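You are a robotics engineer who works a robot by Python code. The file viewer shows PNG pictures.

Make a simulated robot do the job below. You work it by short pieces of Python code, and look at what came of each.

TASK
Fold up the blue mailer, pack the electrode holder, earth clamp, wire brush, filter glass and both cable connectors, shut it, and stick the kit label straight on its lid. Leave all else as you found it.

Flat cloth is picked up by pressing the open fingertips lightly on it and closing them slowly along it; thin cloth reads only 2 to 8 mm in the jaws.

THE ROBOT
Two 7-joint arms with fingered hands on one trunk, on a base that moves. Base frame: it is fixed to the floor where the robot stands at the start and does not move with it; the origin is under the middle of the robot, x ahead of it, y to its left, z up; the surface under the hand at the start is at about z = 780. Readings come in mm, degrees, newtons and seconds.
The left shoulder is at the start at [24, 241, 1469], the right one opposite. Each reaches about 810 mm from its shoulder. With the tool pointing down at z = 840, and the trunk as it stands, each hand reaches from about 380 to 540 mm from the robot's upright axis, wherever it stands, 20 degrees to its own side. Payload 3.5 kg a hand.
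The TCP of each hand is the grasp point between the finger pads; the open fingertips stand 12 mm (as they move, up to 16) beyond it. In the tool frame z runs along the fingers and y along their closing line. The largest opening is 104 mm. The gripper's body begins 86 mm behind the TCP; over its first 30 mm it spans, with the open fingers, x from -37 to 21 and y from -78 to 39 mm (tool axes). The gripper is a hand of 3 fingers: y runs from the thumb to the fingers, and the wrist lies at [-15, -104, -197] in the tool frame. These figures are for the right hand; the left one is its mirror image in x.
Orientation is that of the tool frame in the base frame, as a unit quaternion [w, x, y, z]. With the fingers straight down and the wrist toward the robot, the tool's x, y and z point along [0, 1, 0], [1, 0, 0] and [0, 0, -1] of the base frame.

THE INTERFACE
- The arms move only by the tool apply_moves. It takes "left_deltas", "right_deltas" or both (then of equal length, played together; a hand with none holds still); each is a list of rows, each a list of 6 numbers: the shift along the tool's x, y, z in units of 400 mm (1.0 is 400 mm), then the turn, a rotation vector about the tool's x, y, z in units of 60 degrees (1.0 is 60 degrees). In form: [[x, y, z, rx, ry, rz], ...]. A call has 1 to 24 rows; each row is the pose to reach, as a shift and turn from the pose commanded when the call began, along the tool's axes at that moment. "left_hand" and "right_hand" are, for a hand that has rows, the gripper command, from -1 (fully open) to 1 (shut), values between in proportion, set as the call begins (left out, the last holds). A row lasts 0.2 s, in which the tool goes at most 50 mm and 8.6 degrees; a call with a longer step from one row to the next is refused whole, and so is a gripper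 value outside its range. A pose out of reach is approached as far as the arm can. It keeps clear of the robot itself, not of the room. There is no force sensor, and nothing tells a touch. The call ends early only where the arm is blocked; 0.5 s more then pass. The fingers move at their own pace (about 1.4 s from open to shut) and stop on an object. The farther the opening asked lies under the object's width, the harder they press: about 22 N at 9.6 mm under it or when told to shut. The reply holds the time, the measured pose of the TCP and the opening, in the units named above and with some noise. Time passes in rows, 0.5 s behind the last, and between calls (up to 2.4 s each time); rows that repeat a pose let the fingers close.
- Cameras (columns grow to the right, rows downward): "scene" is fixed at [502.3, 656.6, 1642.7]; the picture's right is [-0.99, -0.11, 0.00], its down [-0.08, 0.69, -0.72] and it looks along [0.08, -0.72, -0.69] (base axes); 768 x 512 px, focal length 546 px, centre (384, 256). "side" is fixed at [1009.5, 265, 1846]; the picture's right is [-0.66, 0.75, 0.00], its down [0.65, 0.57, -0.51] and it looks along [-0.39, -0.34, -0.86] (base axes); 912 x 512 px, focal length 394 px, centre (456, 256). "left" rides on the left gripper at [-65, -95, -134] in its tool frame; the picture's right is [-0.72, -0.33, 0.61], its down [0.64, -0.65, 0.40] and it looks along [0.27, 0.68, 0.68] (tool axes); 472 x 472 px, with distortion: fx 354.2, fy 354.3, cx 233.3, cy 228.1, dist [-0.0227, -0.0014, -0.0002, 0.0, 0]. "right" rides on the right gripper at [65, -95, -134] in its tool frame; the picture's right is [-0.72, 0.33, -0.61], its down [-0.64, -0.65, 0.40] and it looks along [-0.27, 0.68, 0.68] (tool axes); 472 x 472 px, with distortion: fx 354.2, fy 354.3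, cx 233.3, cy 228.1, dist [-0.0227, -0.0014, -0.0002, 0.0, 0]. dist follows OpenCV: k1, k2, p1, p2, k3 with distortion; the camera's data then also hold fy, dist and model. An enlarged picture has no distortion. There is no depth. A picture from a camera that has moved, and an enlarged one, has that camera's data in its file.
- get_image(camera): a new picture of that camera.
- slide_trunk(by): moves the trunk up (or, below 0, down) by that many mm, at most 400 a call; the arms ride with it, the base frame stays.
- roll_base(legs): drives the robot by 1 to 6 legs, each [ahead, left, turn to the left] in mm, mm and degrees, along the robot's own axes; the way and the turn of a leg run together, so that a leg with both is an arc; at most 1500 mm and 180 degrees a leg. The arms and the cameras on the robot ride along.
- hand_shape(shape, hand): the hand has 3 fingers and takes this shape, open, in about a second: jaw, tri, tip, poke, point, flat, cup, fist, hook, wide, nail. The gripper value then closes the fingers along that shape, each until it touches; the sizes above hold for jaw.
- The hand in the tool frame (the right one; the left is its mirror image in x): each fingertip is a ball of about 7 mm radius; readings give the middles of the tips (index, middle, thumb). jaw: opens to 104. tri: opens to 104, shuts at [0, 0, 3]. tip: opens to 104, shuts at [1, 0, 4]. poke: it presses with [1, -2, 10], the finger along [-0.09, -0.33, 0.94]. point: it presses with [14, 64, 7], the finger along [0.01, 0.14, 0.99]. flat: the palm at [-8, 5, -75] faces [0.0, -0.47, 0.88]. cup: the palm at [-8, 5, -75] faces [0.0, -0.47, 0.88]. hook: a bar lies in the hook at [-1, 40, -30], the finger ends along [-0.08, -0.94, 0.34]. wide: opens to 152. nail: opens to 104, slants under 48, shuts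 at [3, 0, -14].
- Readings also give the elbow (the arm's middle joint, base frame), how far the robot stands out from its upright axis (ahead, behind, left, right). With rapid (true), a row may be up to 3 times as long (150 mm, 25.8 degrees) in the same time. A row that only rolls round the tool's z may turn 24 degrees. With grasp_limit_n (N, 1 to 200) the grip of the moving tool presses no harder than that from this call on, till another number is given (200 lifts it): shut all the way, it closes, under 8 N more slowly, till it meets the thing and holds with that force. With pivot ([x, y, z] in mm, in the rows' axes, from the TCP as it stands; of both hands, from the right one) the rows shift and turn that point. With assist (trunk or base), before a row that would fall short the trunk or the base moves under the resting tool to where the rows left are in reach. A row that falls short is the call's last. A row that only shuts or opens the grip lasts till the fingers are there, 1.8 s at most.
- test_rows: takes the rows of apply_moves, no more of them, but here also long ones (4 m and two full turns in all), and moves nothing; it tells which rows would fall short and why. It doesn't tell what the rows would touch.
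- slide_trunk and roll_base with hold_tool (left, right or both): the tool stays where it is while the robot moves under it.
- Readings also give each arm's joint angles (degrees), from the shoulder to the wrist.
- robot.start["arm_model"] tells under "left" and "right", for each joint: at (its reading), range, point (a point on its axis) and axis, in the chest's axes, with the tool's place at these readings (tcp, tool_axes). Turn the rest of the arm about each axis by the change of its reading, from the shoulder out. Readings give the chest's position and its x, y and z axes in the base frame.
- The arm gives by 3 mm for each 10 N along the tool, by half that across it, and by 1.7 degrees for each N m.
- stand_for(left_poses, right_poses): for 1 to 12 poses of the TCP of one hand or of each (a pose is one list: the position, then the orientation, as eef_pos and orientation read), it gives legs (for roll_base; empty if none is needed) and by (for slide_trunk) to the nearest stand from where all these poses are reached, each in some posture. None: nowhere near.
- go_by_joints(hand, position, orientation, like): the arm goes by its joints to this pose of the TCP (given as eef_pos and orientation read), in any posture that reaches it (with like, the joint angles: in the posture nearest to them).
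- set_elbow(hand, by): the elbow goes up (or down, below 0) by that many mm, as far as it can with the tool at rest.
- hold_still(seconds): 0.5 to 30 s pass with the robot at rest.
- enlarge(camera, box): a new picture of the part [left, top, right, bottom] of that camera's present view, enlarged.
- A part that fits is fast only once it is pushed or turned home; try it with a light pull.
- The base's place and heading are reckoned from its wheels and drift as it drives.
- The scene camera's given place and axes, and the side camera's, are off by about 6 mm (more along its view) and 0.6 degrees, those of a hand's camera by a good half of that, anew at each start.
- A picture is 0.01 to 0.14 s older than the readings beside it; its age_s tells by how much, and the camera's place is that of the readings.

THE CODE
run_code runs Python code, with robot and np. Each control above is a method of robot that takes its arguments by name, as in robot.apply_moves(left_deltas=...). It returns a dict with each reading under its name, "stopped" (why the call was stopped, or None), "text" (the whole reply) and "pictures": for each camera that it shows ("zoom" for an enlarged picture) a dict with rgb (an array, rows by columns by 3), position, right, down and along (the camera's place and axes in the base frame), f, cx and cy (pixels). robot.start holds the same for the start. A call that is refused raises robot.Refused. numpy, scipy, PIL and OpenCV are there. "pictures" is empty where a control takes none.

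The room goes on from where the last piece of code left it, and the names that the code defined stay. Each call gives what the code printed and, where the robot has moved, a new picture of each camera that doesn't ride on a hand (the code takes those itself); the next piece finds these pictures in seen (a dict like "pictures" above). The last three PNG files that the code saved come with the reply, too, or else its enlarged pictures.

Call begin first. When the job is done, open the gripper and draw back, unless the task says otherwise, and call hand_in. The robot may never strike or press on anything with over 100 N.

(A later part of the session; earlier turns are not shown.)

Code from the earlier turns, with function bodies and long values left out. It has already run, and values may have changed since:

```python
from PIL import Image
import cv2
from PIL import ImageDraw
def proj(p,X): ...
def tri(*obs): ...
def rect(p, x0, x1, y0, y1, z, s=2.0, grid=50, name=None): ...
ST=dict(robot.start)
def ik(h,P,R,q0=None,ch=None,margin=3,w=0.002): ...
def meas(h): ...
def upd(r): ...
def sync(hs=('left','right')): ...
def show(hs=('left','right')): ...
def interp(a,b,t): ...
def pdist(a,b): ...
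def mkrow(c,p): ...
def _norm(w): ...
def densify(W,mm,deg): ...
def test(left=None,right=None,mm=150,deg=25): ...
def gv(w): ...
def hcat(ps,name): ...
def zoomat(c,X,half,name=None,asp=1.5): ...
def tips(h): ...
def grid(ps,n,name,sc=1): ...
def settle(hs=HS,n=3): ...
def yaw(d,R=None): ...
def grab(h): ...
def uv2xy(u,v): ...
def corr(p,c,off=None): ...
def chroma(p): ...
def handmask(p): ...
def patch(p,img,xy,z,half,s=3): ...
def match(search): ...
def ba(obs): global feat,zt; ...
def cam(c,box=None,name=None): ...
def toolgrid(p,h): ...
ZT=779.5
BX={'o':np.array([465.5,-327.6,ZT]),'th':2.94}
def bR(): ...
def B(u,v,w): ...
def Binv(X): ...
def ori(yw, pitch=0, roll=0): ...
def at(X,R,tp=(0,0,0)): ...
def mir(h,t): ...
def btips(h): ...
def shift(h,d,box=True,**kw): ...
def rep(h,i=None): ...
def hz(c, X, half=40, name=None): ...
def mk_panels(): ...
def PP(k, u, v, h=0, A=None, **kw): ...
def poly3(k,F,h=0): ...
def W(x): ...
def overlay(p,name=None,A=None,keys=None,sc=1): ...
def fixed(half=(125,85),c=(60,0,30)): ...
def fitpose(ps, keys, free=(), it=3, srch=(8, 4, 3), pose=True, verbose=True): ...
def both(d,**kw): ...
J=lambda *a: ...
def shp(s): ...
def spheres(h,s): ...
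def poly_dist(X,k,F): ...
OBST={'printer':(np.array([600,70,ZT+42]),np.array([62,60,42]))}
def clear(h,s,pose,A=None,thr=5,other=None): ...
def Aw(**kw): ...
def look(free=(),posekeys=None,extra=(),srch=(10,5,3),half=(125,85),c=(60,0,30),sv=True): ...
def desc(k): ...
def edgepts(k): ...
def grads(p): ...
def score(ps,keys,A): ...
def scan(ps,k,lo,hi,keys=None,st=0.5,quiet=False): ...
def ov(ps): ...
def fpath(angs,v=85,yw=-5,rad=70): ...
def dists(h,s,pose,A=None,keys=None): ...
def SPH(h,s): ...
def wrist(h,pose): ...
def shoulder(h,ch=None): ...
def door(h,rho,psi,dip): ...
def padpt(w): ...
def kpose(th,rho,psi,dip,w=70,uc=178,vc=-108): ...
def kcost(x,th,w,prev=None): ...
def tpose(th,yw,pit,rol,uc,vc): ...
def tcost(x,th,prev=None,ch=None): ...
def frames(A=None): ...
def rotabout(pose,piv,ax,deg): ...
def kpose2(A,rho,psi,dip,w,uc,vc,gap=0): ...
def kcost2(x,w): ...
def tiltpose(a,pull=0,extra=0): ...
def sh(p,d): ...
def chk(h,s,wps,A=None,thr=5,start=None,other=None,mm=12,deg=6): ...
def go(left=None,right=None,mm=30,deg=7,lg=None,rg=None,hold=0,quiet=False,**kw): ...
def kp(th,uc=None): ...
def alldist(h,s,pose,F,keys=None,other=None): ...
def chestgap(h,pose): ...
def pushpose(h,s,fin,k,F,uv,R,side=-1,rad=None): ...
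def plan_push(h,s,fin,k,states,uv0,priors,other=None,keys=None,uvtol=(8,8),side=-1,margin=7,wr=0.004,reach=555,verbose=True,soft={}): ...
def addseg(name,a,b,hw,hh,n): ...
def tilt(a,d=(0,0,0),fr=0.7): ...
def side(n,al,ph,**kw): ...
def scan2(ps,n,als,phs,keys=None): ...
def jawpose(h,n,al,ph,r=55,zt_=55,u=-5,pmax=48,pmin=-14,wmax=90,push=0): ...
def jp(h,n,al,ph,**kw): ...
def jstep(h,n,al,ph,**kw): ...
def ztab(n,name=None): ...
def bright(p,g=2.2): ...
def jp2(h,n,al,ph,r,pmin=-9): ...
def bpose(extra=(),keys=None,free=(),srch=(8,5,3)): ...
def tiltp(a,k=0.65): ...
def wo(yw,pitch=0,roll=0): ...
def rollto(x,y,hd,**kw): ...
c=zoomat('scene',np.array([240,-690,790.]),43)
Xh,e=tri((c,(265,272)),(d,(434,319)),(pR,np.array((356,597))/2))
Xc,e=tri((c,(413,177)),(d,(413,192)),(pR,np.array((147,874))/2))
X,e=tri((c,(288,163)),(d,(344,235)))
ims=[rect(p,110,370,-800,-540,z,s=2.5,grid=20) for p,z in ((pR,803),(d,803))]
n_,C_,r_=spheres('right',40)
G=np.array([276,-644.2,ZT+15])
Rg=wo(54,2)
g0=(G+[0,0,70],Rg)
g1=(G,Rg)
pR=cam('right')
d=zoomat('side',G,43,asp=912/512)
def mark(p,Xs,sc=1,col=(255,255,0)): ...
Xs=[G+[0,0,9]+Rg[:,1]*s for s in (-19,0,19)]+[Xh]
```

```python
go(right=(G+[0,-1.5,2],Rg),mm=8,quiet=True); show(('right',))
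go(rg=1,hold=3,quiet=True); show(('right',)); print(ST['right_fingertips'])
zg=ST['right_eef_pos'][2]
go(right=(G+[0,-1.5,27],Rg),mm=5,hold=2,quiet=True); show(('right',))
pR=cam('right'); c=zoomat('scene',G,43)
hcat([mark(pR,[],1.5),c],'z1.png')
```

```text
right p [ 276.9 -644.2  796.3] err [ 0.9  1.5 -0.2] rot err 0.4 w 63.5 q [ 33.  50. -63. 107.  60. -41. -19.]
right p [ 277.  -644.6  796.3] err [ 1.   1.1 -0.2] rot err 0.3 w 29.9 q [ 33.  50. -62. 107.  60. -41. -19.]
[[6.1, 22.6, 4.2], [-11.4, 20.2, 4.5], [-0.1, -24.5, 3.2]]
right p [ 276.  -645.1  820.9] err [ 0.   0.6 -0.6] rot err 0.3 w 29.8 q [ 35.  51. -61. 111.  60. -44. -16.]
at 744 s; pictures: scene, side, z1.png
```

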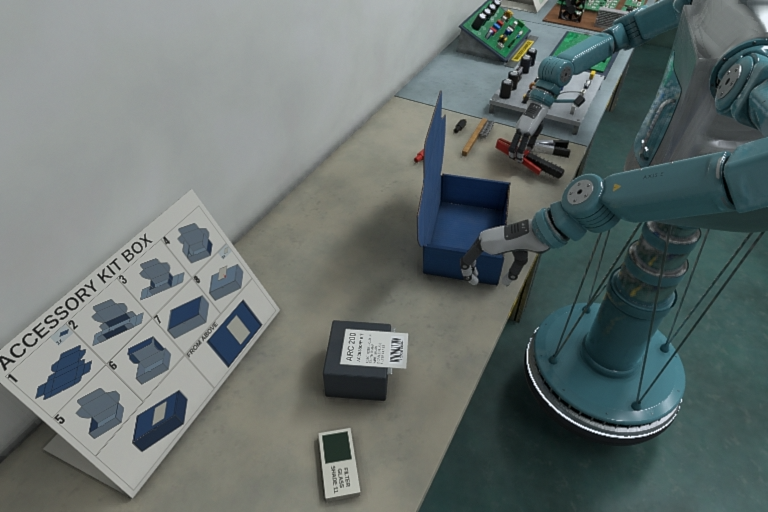

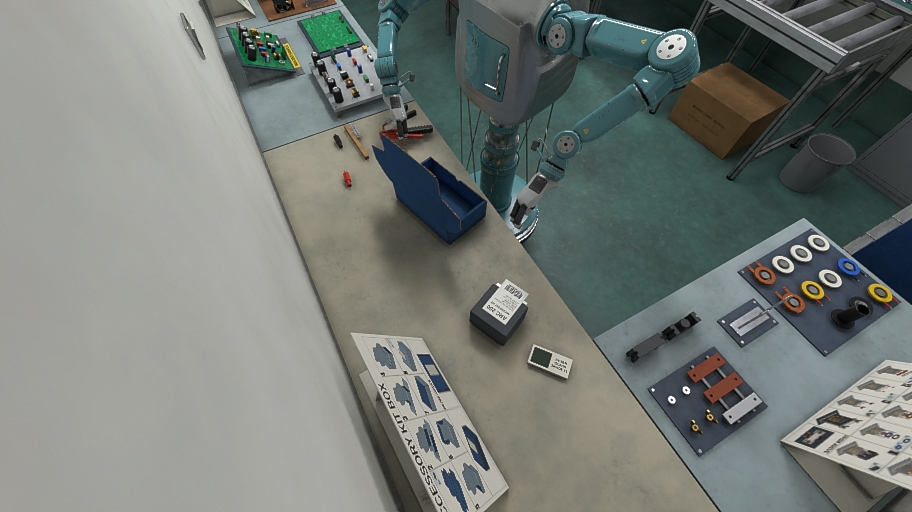

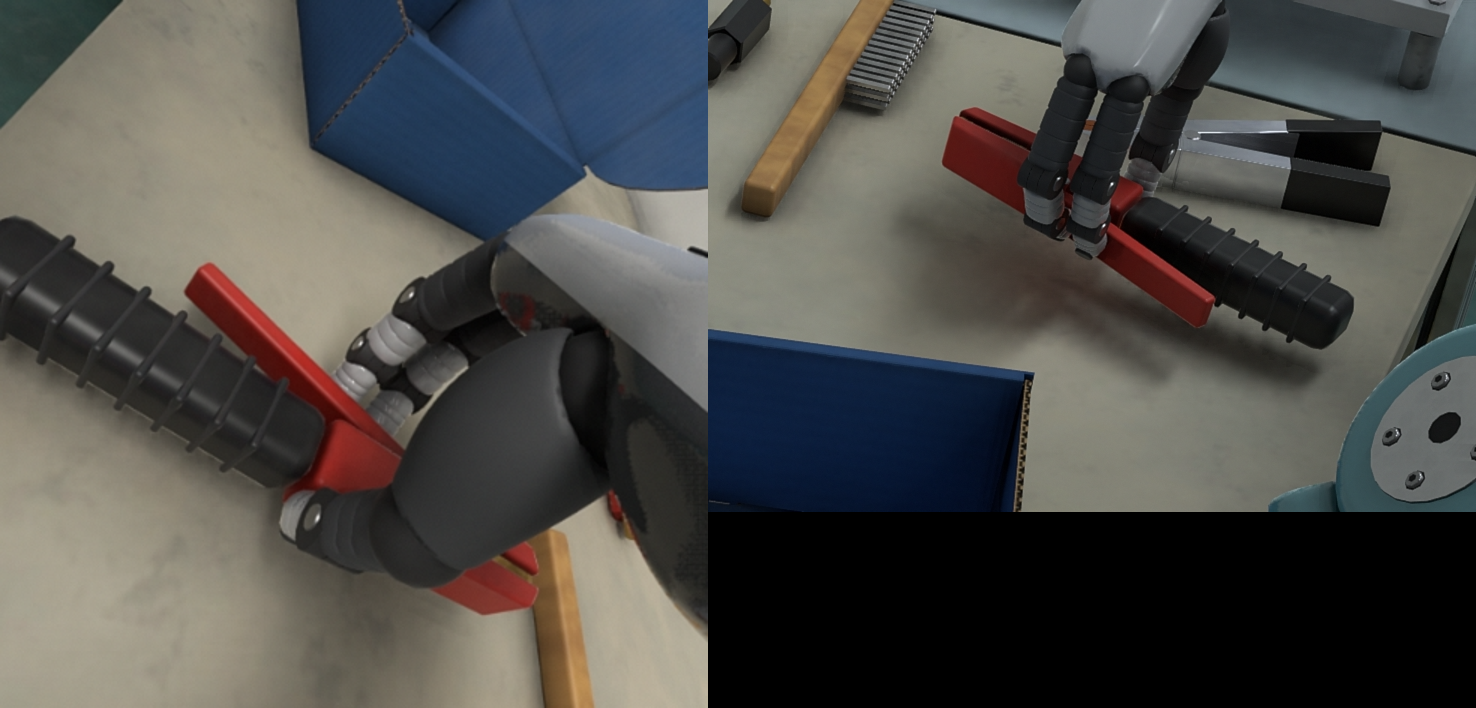

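```python
hz_=zg-ZT; print(hz_)
Rp=ori(3,2)
wp=[(G+[0,0,115],Rg),(B(-25,-190,130),ori(15,2)),(B(0,-13,130),Rp),(B(18,-13,90),Rp)]
chk('right',30,wp+[(B(21,-13,hz_+3),Rp)],thr=6); test(right=wp+[(B(21,-13,hz_+3),Rp)])
go(right=wp[:3],mm=18,deg=5,quiet=True); show(('right',))
go(right=wp[3],mm=12,quiet=True)
pR=cam('right'); a,b=fixed()
hcat([overlay(pR,sc=1.5),overlay(a)],'z1.png')
```

```text
16.799999999999955
n 47 reach 571 {'t3-base': (5.3, 46)}
right hand would fall short: row 7 (row 7: joint 2 at its end (1 is at the shoulder); short by 22.0 mm and 0.0 degrees; the last pose is in reach with the trunk moved by -100.0 mm; with assist the robot looks for a place from which the rows are in reach)
right fingertips at the last pose, as now bent (base frame): [[462.0, -334.0, 796.0], [459.0, -352.0, 797.0], [414.0, -339.0, 796.0]]
right p [ 416.1 -338.3  909.4] err [-1.7  0.5 -0.1] rot err 0.4 w 28.8 q [ 63. -18. -82.  67.  18. -82.  74.]
at 751 s; pictures: scene, side, z1.png
```

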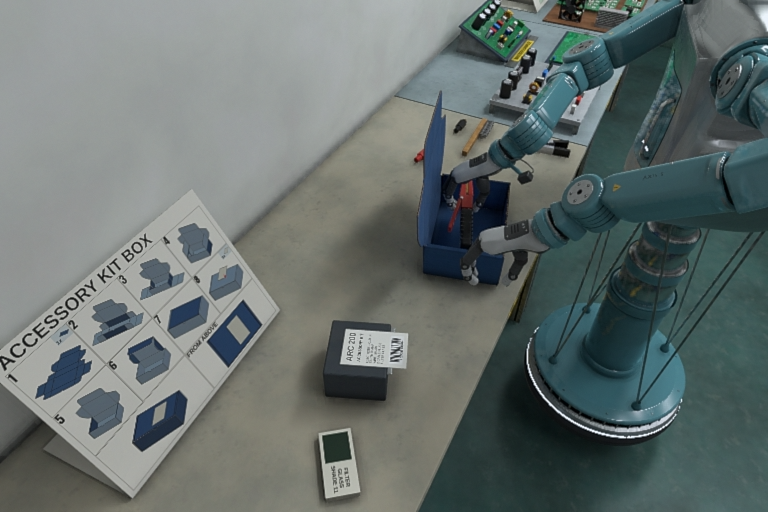

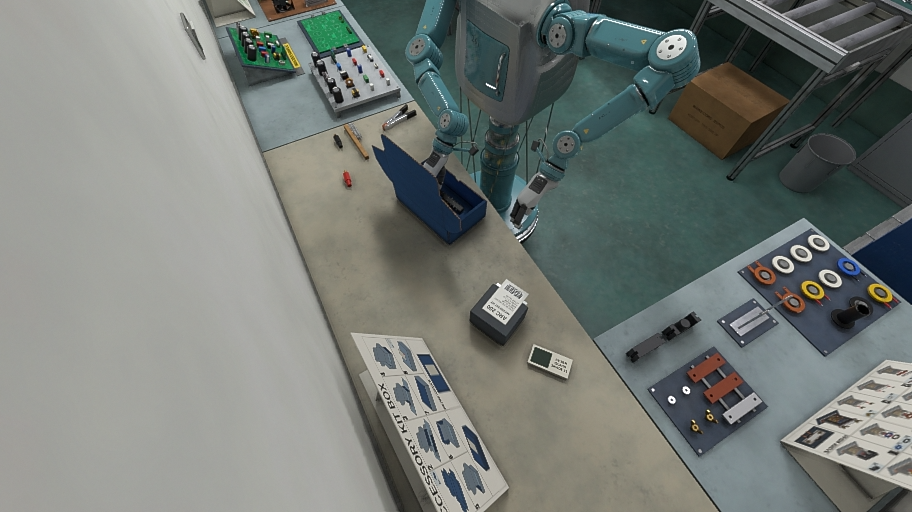

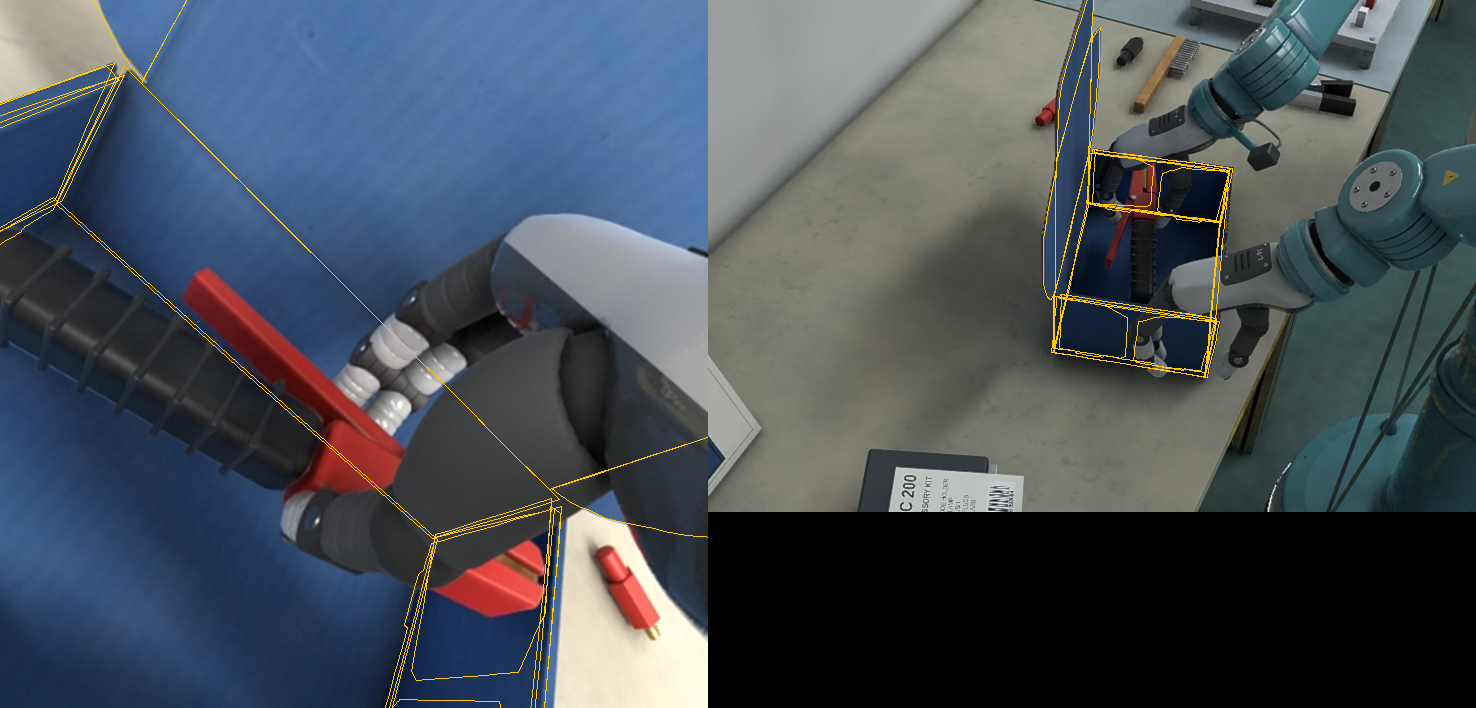

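```python
rollto(-45,-360,-10,hold_tool='both'); show()
go(right=wp[3],quiet=True)
pl_=(B(21,-13,hz_+3.5),Rp)
test(right=[pl_])
go(right=(B(20,-13,45),Rp),mm=10,quiet=True); rep('right')
pR=cam('right'); a,b=fixed()
hcat([overlay(pR,sc=1.5),overlay(a)],'z1.png')
```

```text
None [-42.5, -354.0, -9.9] [-8.1, -362.0, 1250.2] edge dist 263
left p [395.6 -29.7 961.5] err [0. 0. 0.] rot err 0.0 w 40.8 q [ 20. 102. -46. 137.  24. -46.  87.]
right p [ 437.6 -337.8  869.2] err [0. 0. 0.] rot err 0.0 w 28.8 q [ 62.  -2. -87.  82.  18. -81.  79.]
every row is in reach
right fingertips at the last pose, as now bent (base frame): [[460.0, -337.0, 796.0], [457.0, -353.0, 796.0], [413.0, -340.0, 796.0]]
right err [-0.7  0.6 -1. ] tips [40.4 -4.  40.6] [ 39.8 -21.6  40.5] [ -6.3 -15.8  39.8] w 27.8
at 755 s; pictures: scene, side, z1.png
```

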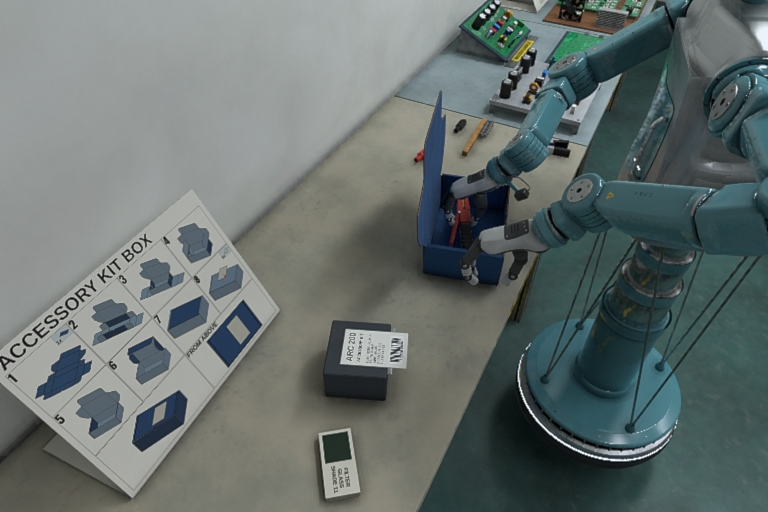

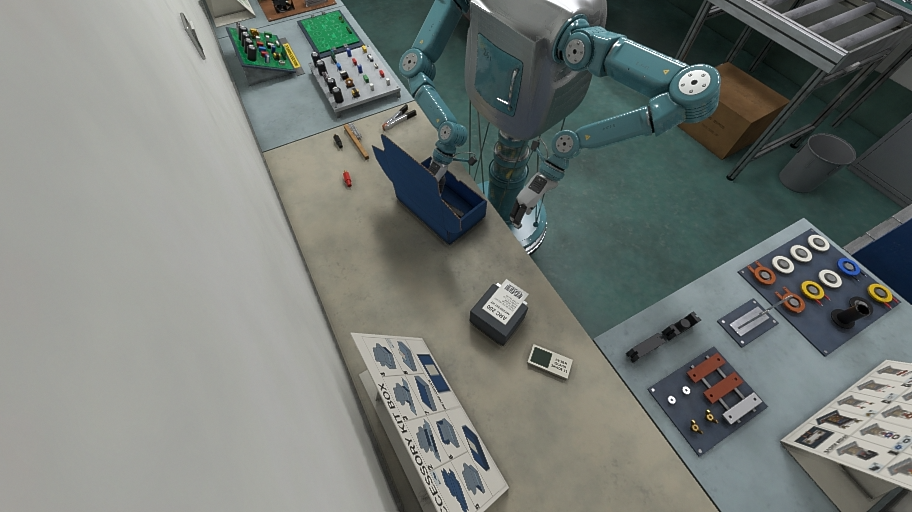

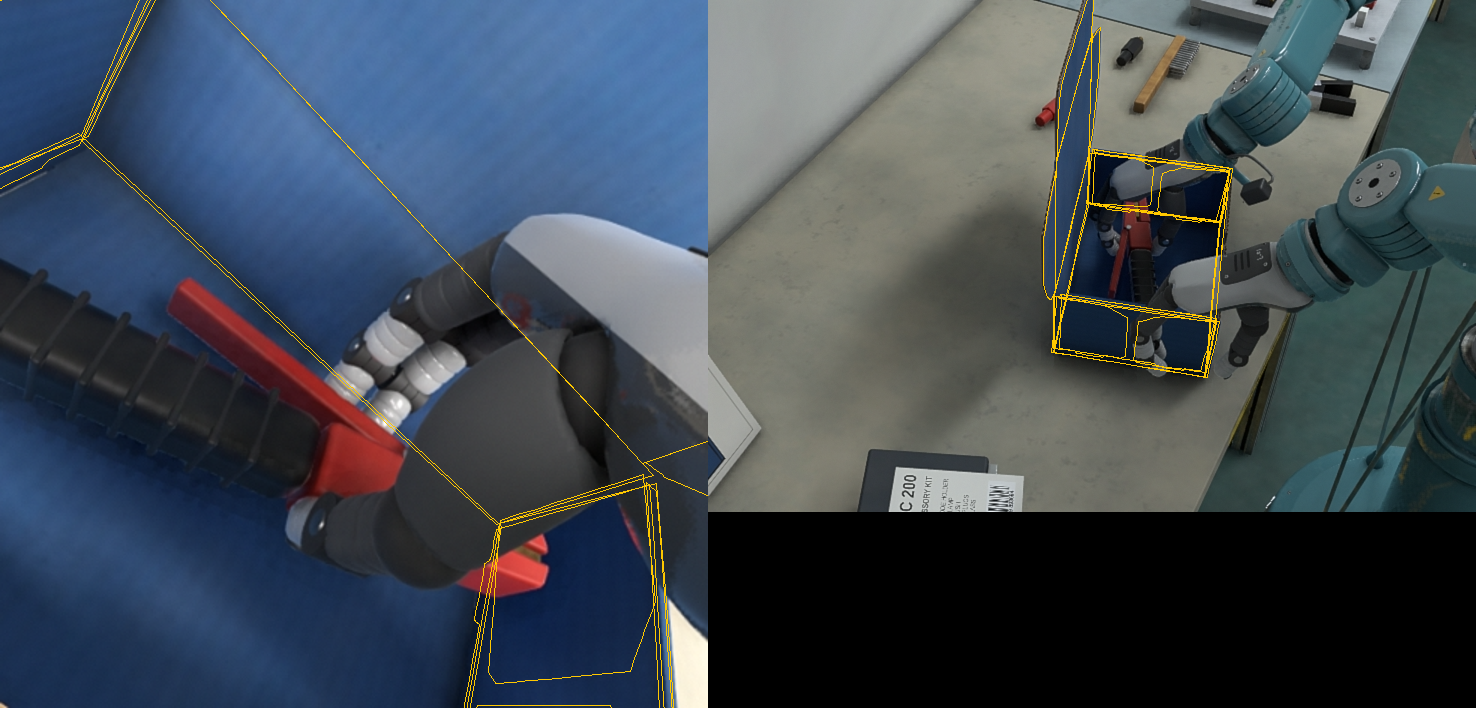

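```python
go(right=(B(21,-13,hz_+3.5),Rp),mm=5,quiet=True); rep('right')
go(rg=gv(42),hold=2,quiet=True); rep('right')
go(right=[(B(19,-13,50),Rp),(B(0,-13,135),Rp)],mm=12,quiet=True)
pR=cam('right'); a,b=fixed()
fitpose([a,b],['base','F','SR','TR','SL','TL','K'])
hcat([overlay(pR,sc=1.5),overlay(a)],'z1.png')
```

```text
right err [-1.1  0.1  0.8] tips [39.9 -3.  17.8] [ 41.  -23.   17.9] [ -5.5 -13.7  17.4] w 27.2
right err [-1.3 -0.7  0. ] tips [48.  -6.  16.5] [ 48.2 -24.8  17.4] [ -8.7 -15.3  16.4] w 42.0
n 223 med 0.61 o [ 419.1 -325.9  779.5] th -5.31 {}
at 761 s; pictures: scene, side, z1.png
```

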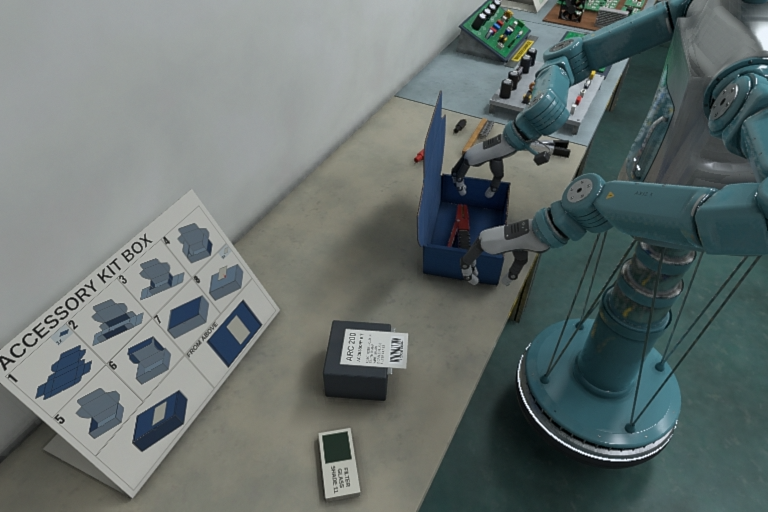

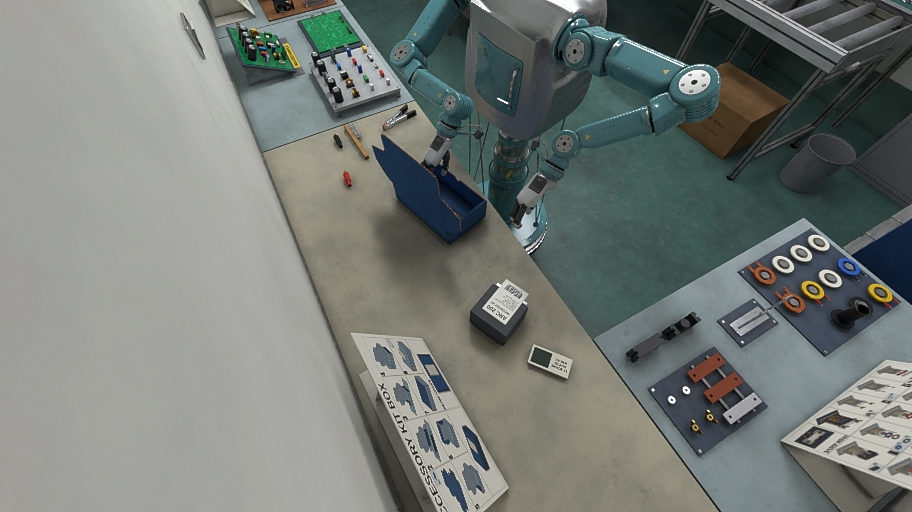

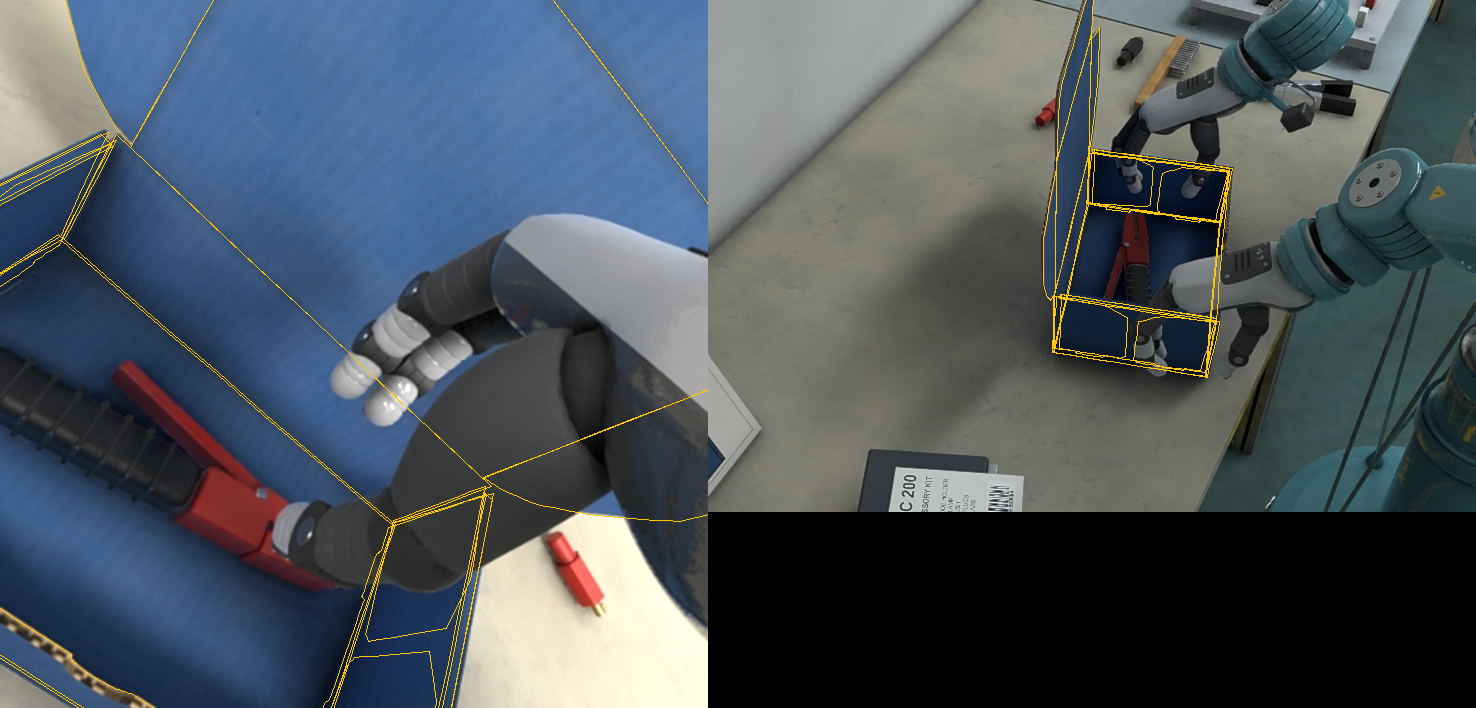

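```python
def brect(p,w,u0=-100,u1=100,v0=-145,v1=145,s=2.5,name=None):
    us=np.arange(u1,u0,-1/s); vs=np.arange(v1,v0,-1/s); U,V=np.meshgrid(us,vs,indexing='ij')
    X=BX['o']+np.stack([U,V,np.full_like(U,w)],-1)@bR().T
    uv=proj(p,X).astype(np.float32); im=Image.fromarray(cv2.remap(bright(p,1.5),uv[...,0],uv[...,1],cv2.INTER_CUBIC)); d=ImageDraw.Draw(im)
    for u in range(int(np.ceil(u0/20)*20),int(u1),20):
        d.text((2,(u1-u)*s-5),str(u),fill=(255,255,0))
        for v in range(int(np.ceil(v0/20)*20),int(v1),20):
            x,y=(v1-v)*s,(u1-u)*s; d.line([(x-2,y),(x+2,y)],fill=(255,255,0)); d.line([(x,y-2),(x,y+2)],fill=(255,255,0))
    for v in range(int(np.ceil(v0/20)*20),int(v1),20): d.text(((v1-v)*s-8,2),str(v),fill=(255,255,0))
    if name: im.save(name)
    return im
im0=brect(pR,22)
Rq=ori(80,0)
wp=[(B(-35,0,125),Rq),(B(-35,0,19),Rq),(B(14,0,19),Rq)]
chk('right',2,wp,thr=8); test(right=wp)
go(right=wp[0],rg=gv(3),quiet=True); go(right=wp[1],mm=15,quiet=True); rep('right')
go(right=(B(-5,0,19),Rq),mm=5,quiet=True); rep('right')
pR=cam('right'); a,b=fixed()
fitpose([a,b],['base','F','SR','TR','SL','TL','K'])
hcat([im0,brect(pR,22)],'z1.png'); hcat([overlay(pR,sc=1.5),overlay(a)],'z2.png')
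```

```text
n 27 reach 544 {'i3-base': (5.1, 21), 'm3-base': (6.6, 21), 't3-base': (6.2, 21)}
every row is in reach
right fingertips at the last pose, as now bent (base frame): [[433.0, -299.0, 795.0], [450.0, -303.0, 795.0], [424.0, -355.0, 796.0]]
right err [-2.4 -1.1  1.3] tips [-42.6   8.1  16.3] [-25.5   5.4  16.1] [-38.8 -10.3  17.4] w 2.6
right err [-1.3  0.9  0.8] tips [-11.5  10.1  15.8] [ 5.6  7.4 15.6] [-7.7 -8.3 16.8] w 2.1
n 222 med 0.59 o [ 419.1 -325.8  779.5] th -5.38 {}
at 768 s; pictures: scene, side, z1.png, z2.png
```

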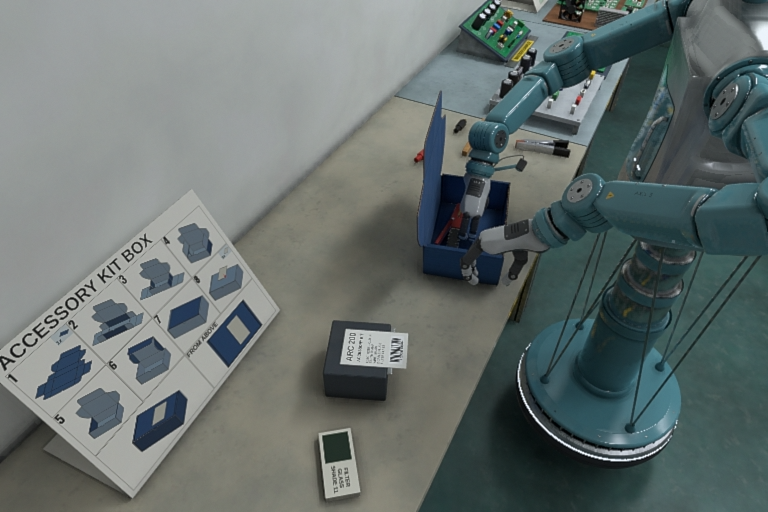

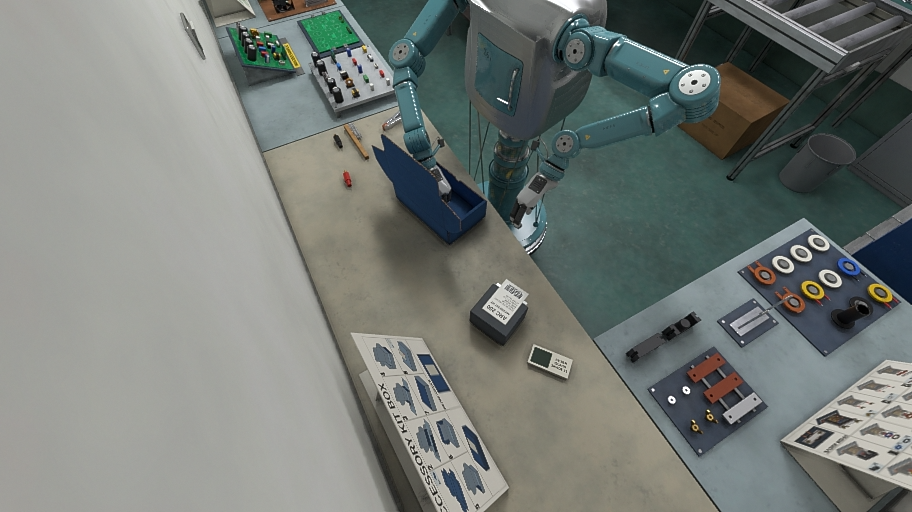

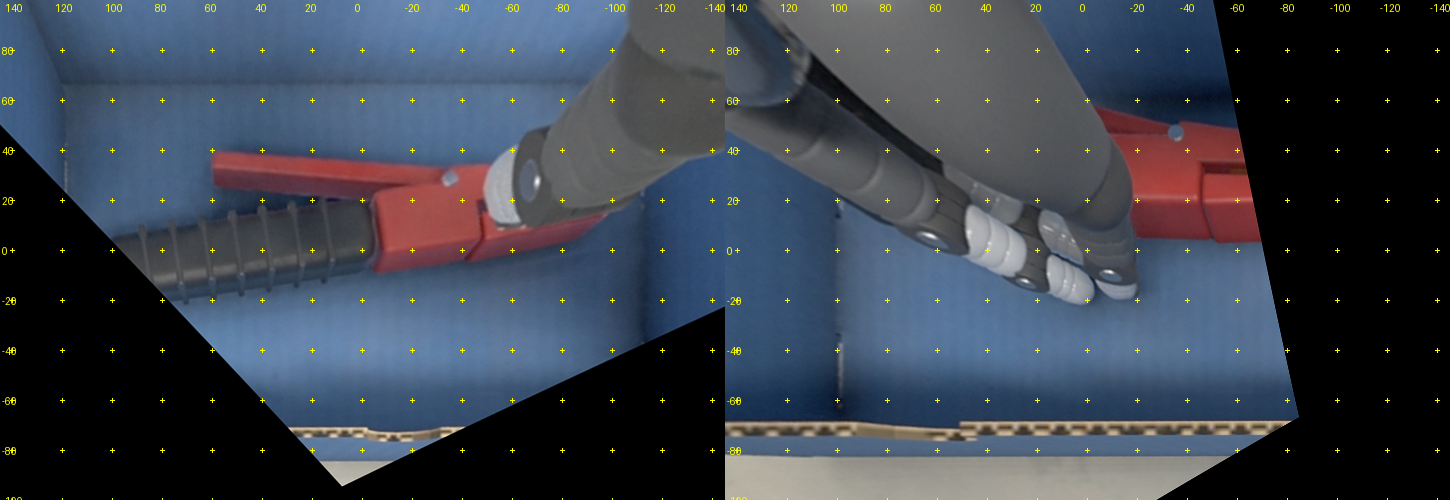

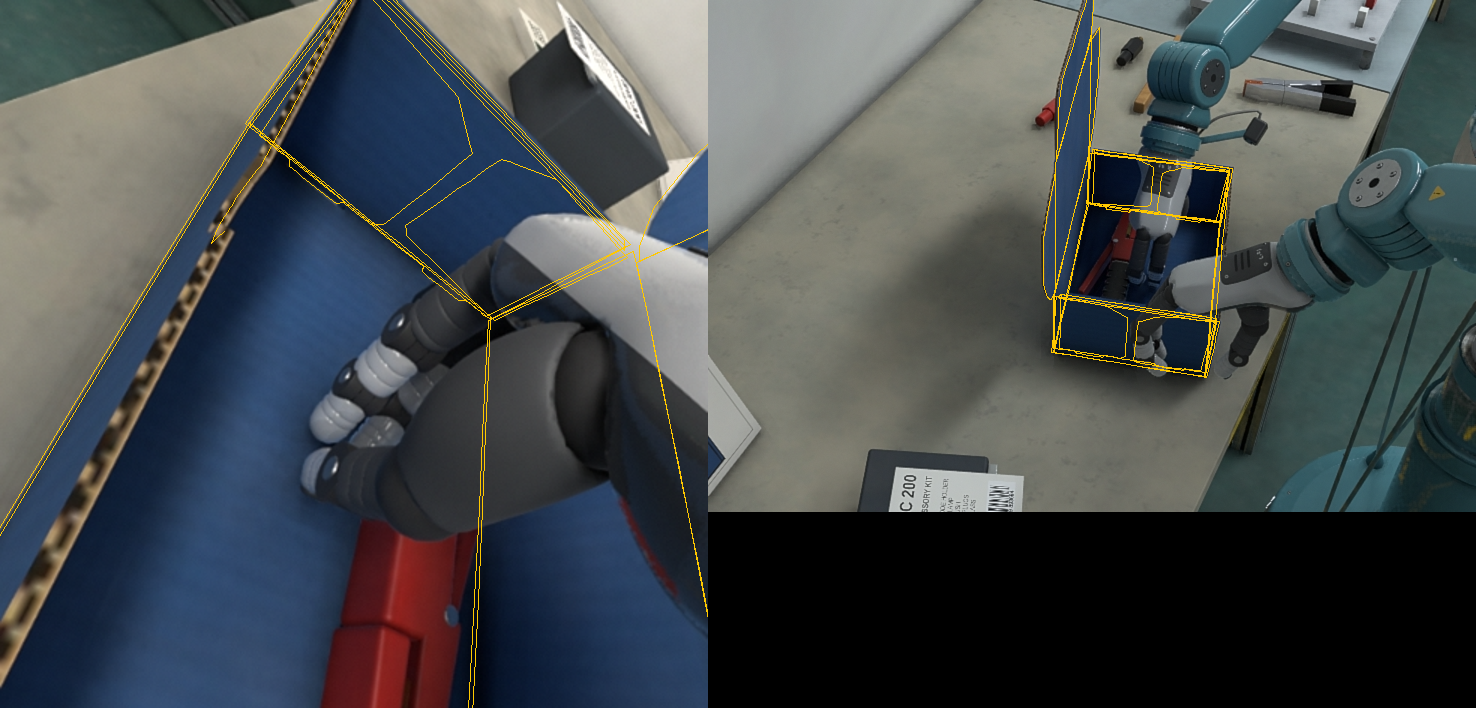

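```python
Rq2=ori(92,0)
wp=[(B(-12,-5,19),Rq),(B(-12,-45,19),Rq2),(B(18,-45,19),Rq2)]
chk('right',2,wp,thr=8)
go(right=wp,mm=6,quiet=True); rep('right')
go(right=[(B(5,-45,22),Rq2),(B(-15,-45,130),Rq2)],mm=15,quiet=True)
go(right=(B(-30,-120,150),ori(60,0)),rg=gv(55),quiet=True)
pR=cam('right'); a,b=fixed()
fitpose([a,b],['base','F','SR','TR','SL','TL','K'])
hcat([brect(pR,22),brect(a,22)],'z1.png')
```

```text
n 8 reach 551 {'i3-base': (5.1, 0), 'm3-base': (6.6, 0), 't3-base': (6.2, 0)}
right err [-2.7 -0.   0.4] tips [  8.2 -37.2  15.4] [ 25.1 -35.8  15.5] [ 15.8 -54.3  16.4] w 2.4
n 257 med 0.63 o [ 419.1 -326.   779.5] th -5.35 {}
at 774 s; pictures: scene, side, z1.png
```

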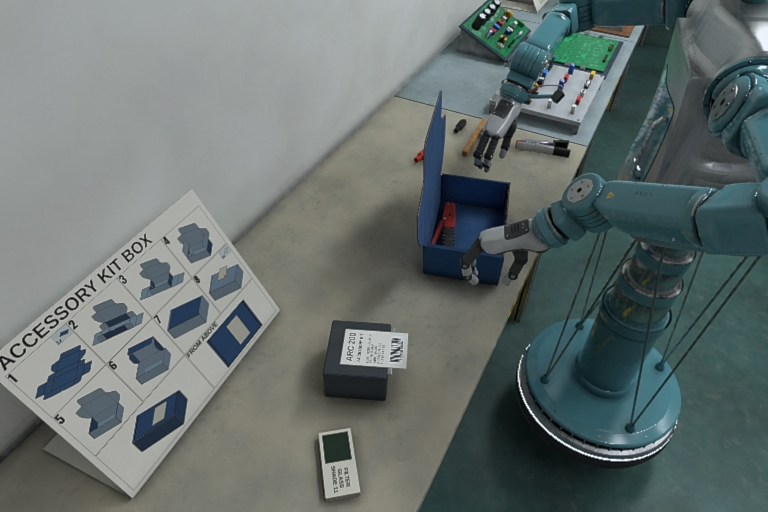

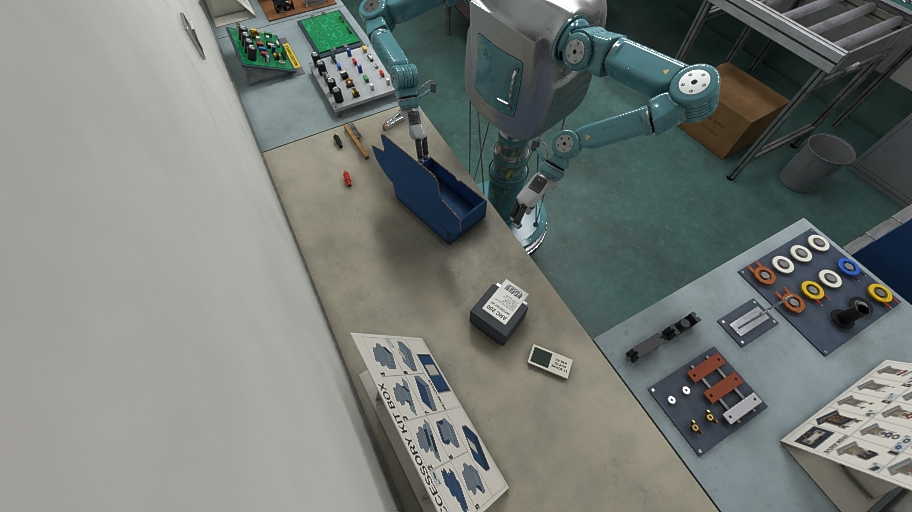

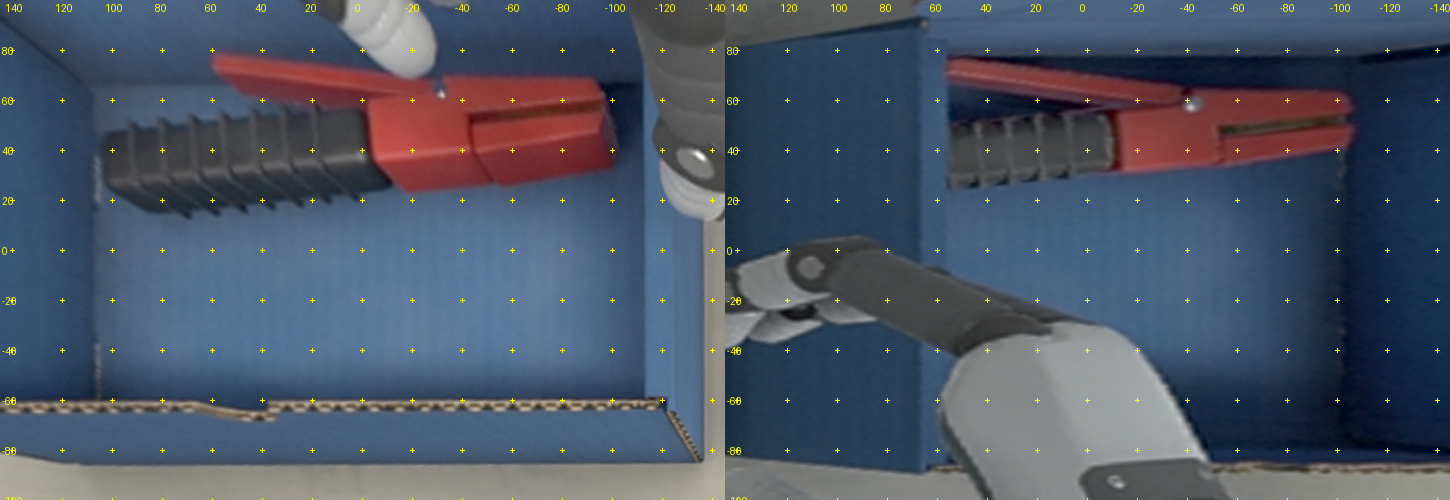

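```python
OBST.pop('clamp',None)
G=np.array([213,-742.8,ZT+16]); Rg=wo(87,0)
wp=[(G+[40,100,140],wo(80,0)),(G+[0,0,90],Rg),(G+[0,0,32],Rg)]
test(right=wp+[(G,Rg)])
go(right=wp[:2],rg=gv(58),quiet=True); go(right=wp[2],mm=12,quiet=True); show(('right',))
pR=cam('right'); d=zoomat('side',G,43,asp=912/512)
Xs=[G+[0,0,7]+Rg[:,1]*s for s in (-16,0,16)]+[Xc]
hcat([mark(pR,Xs,1.5),mark(d,Xs)],'z1.png')
```

```text
every row is in reach
right fingertips at the last pose, as now bent (base frame): [[208.0, -709.0, 791.0], [224.0, -710.0, 791.0], [210.0, -778.0, 792.0]]
right p [ 212.6 -741.8  826.5] err [-0.4  1.  -1. ] rot err 0.1 w 57.9 q [ 64.  76. -97. 100. 120. -49. -97.]
at 779 s; pictures: scene, side, z1.png
```

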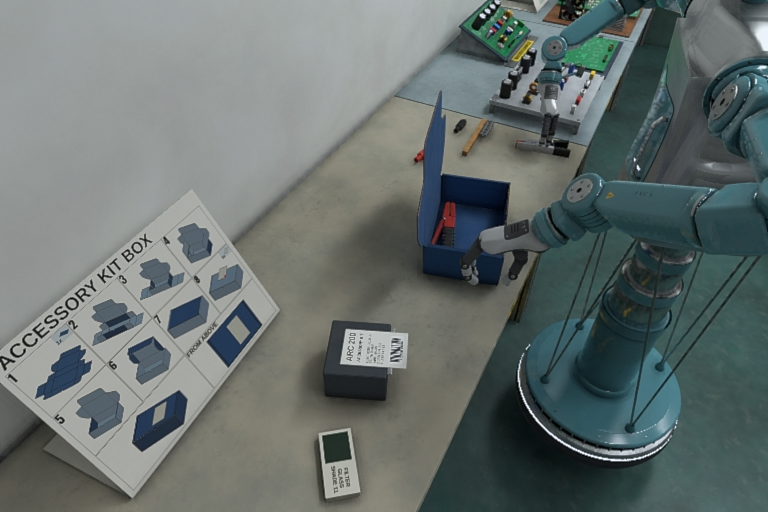

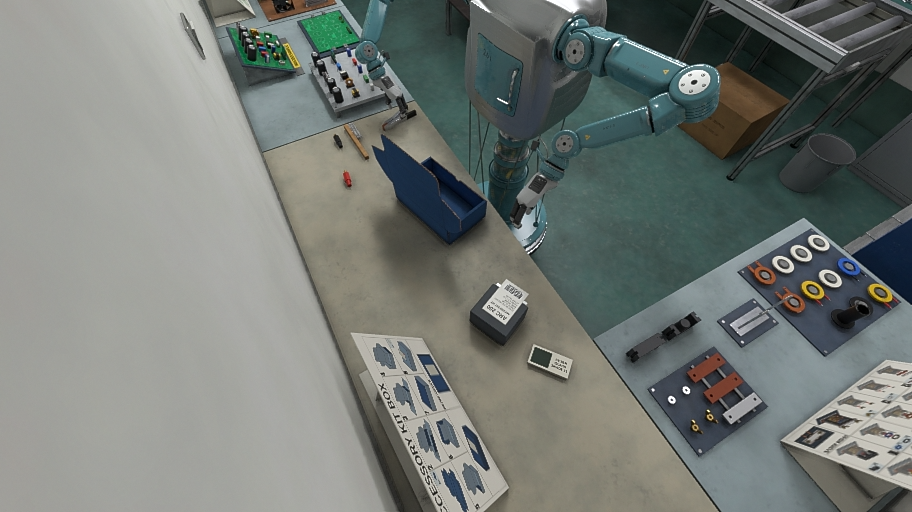

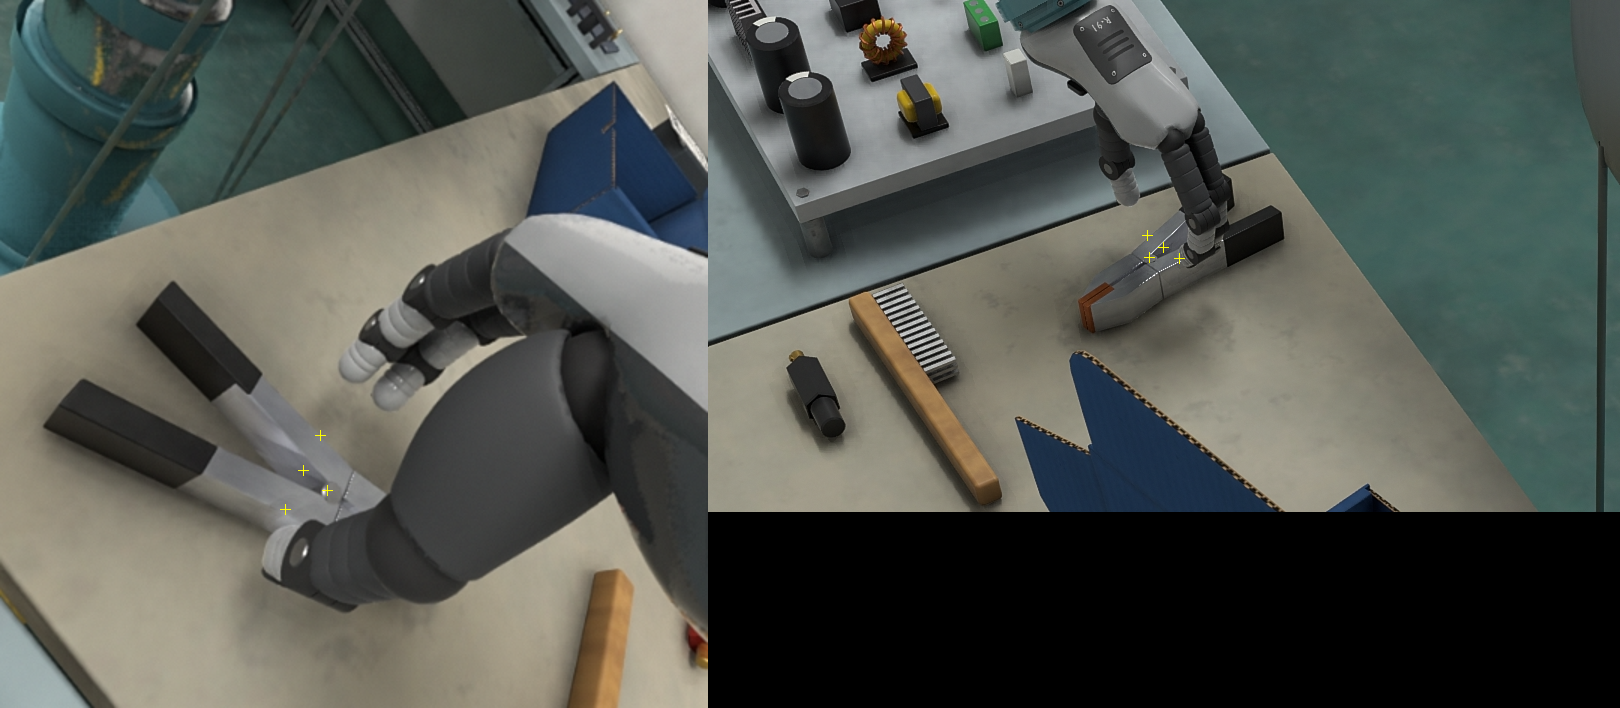

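```python
G=G+[-2,-0.5,0.5]
go(right=(G,Rg),mm=8,quiet=True); show(('right',))
go(rg=1,hold=3,quiet=True); show(('right',)); print(ST['right_fingertips'])
zg=ST['right_eef_pos'][2]
go(right=(G+[0,0,25],Rg),mm=5,hold=2,quiet=True); show(('right',))
pR=cam('right'); c=zoomat('scene',G,43)
hcat([mark(pR,[],1.5),c],'z1.png')
```

```text
right p [ 209.9 -742.7  795.7] err [-1.1  0.6 -0.3] rot err 0.2 w 57.9 q [  60.   72.  -97.   95.  122.  -47. -102.]
right p [ 209.9 -742.7  795.4] err [-1.1  0.6 -0.6] rot err 0.2 w 28.2 q [  60.   72.  -97.   95.  122.  -47. -102.]
[[7.7, 22.3, 5.0], [-9.1, 19.2, 3.4], [-1.0, -22.9, 3.0]]
right p [ 210.4 -743.4  820.5] err [-0.6 -0.1 -0.5] rot err 0.2 w 28.0 q [ 62.  76. -96.  99. 120. -49. -98.]
at 784 s; pictures: scene, side, z1.png
```

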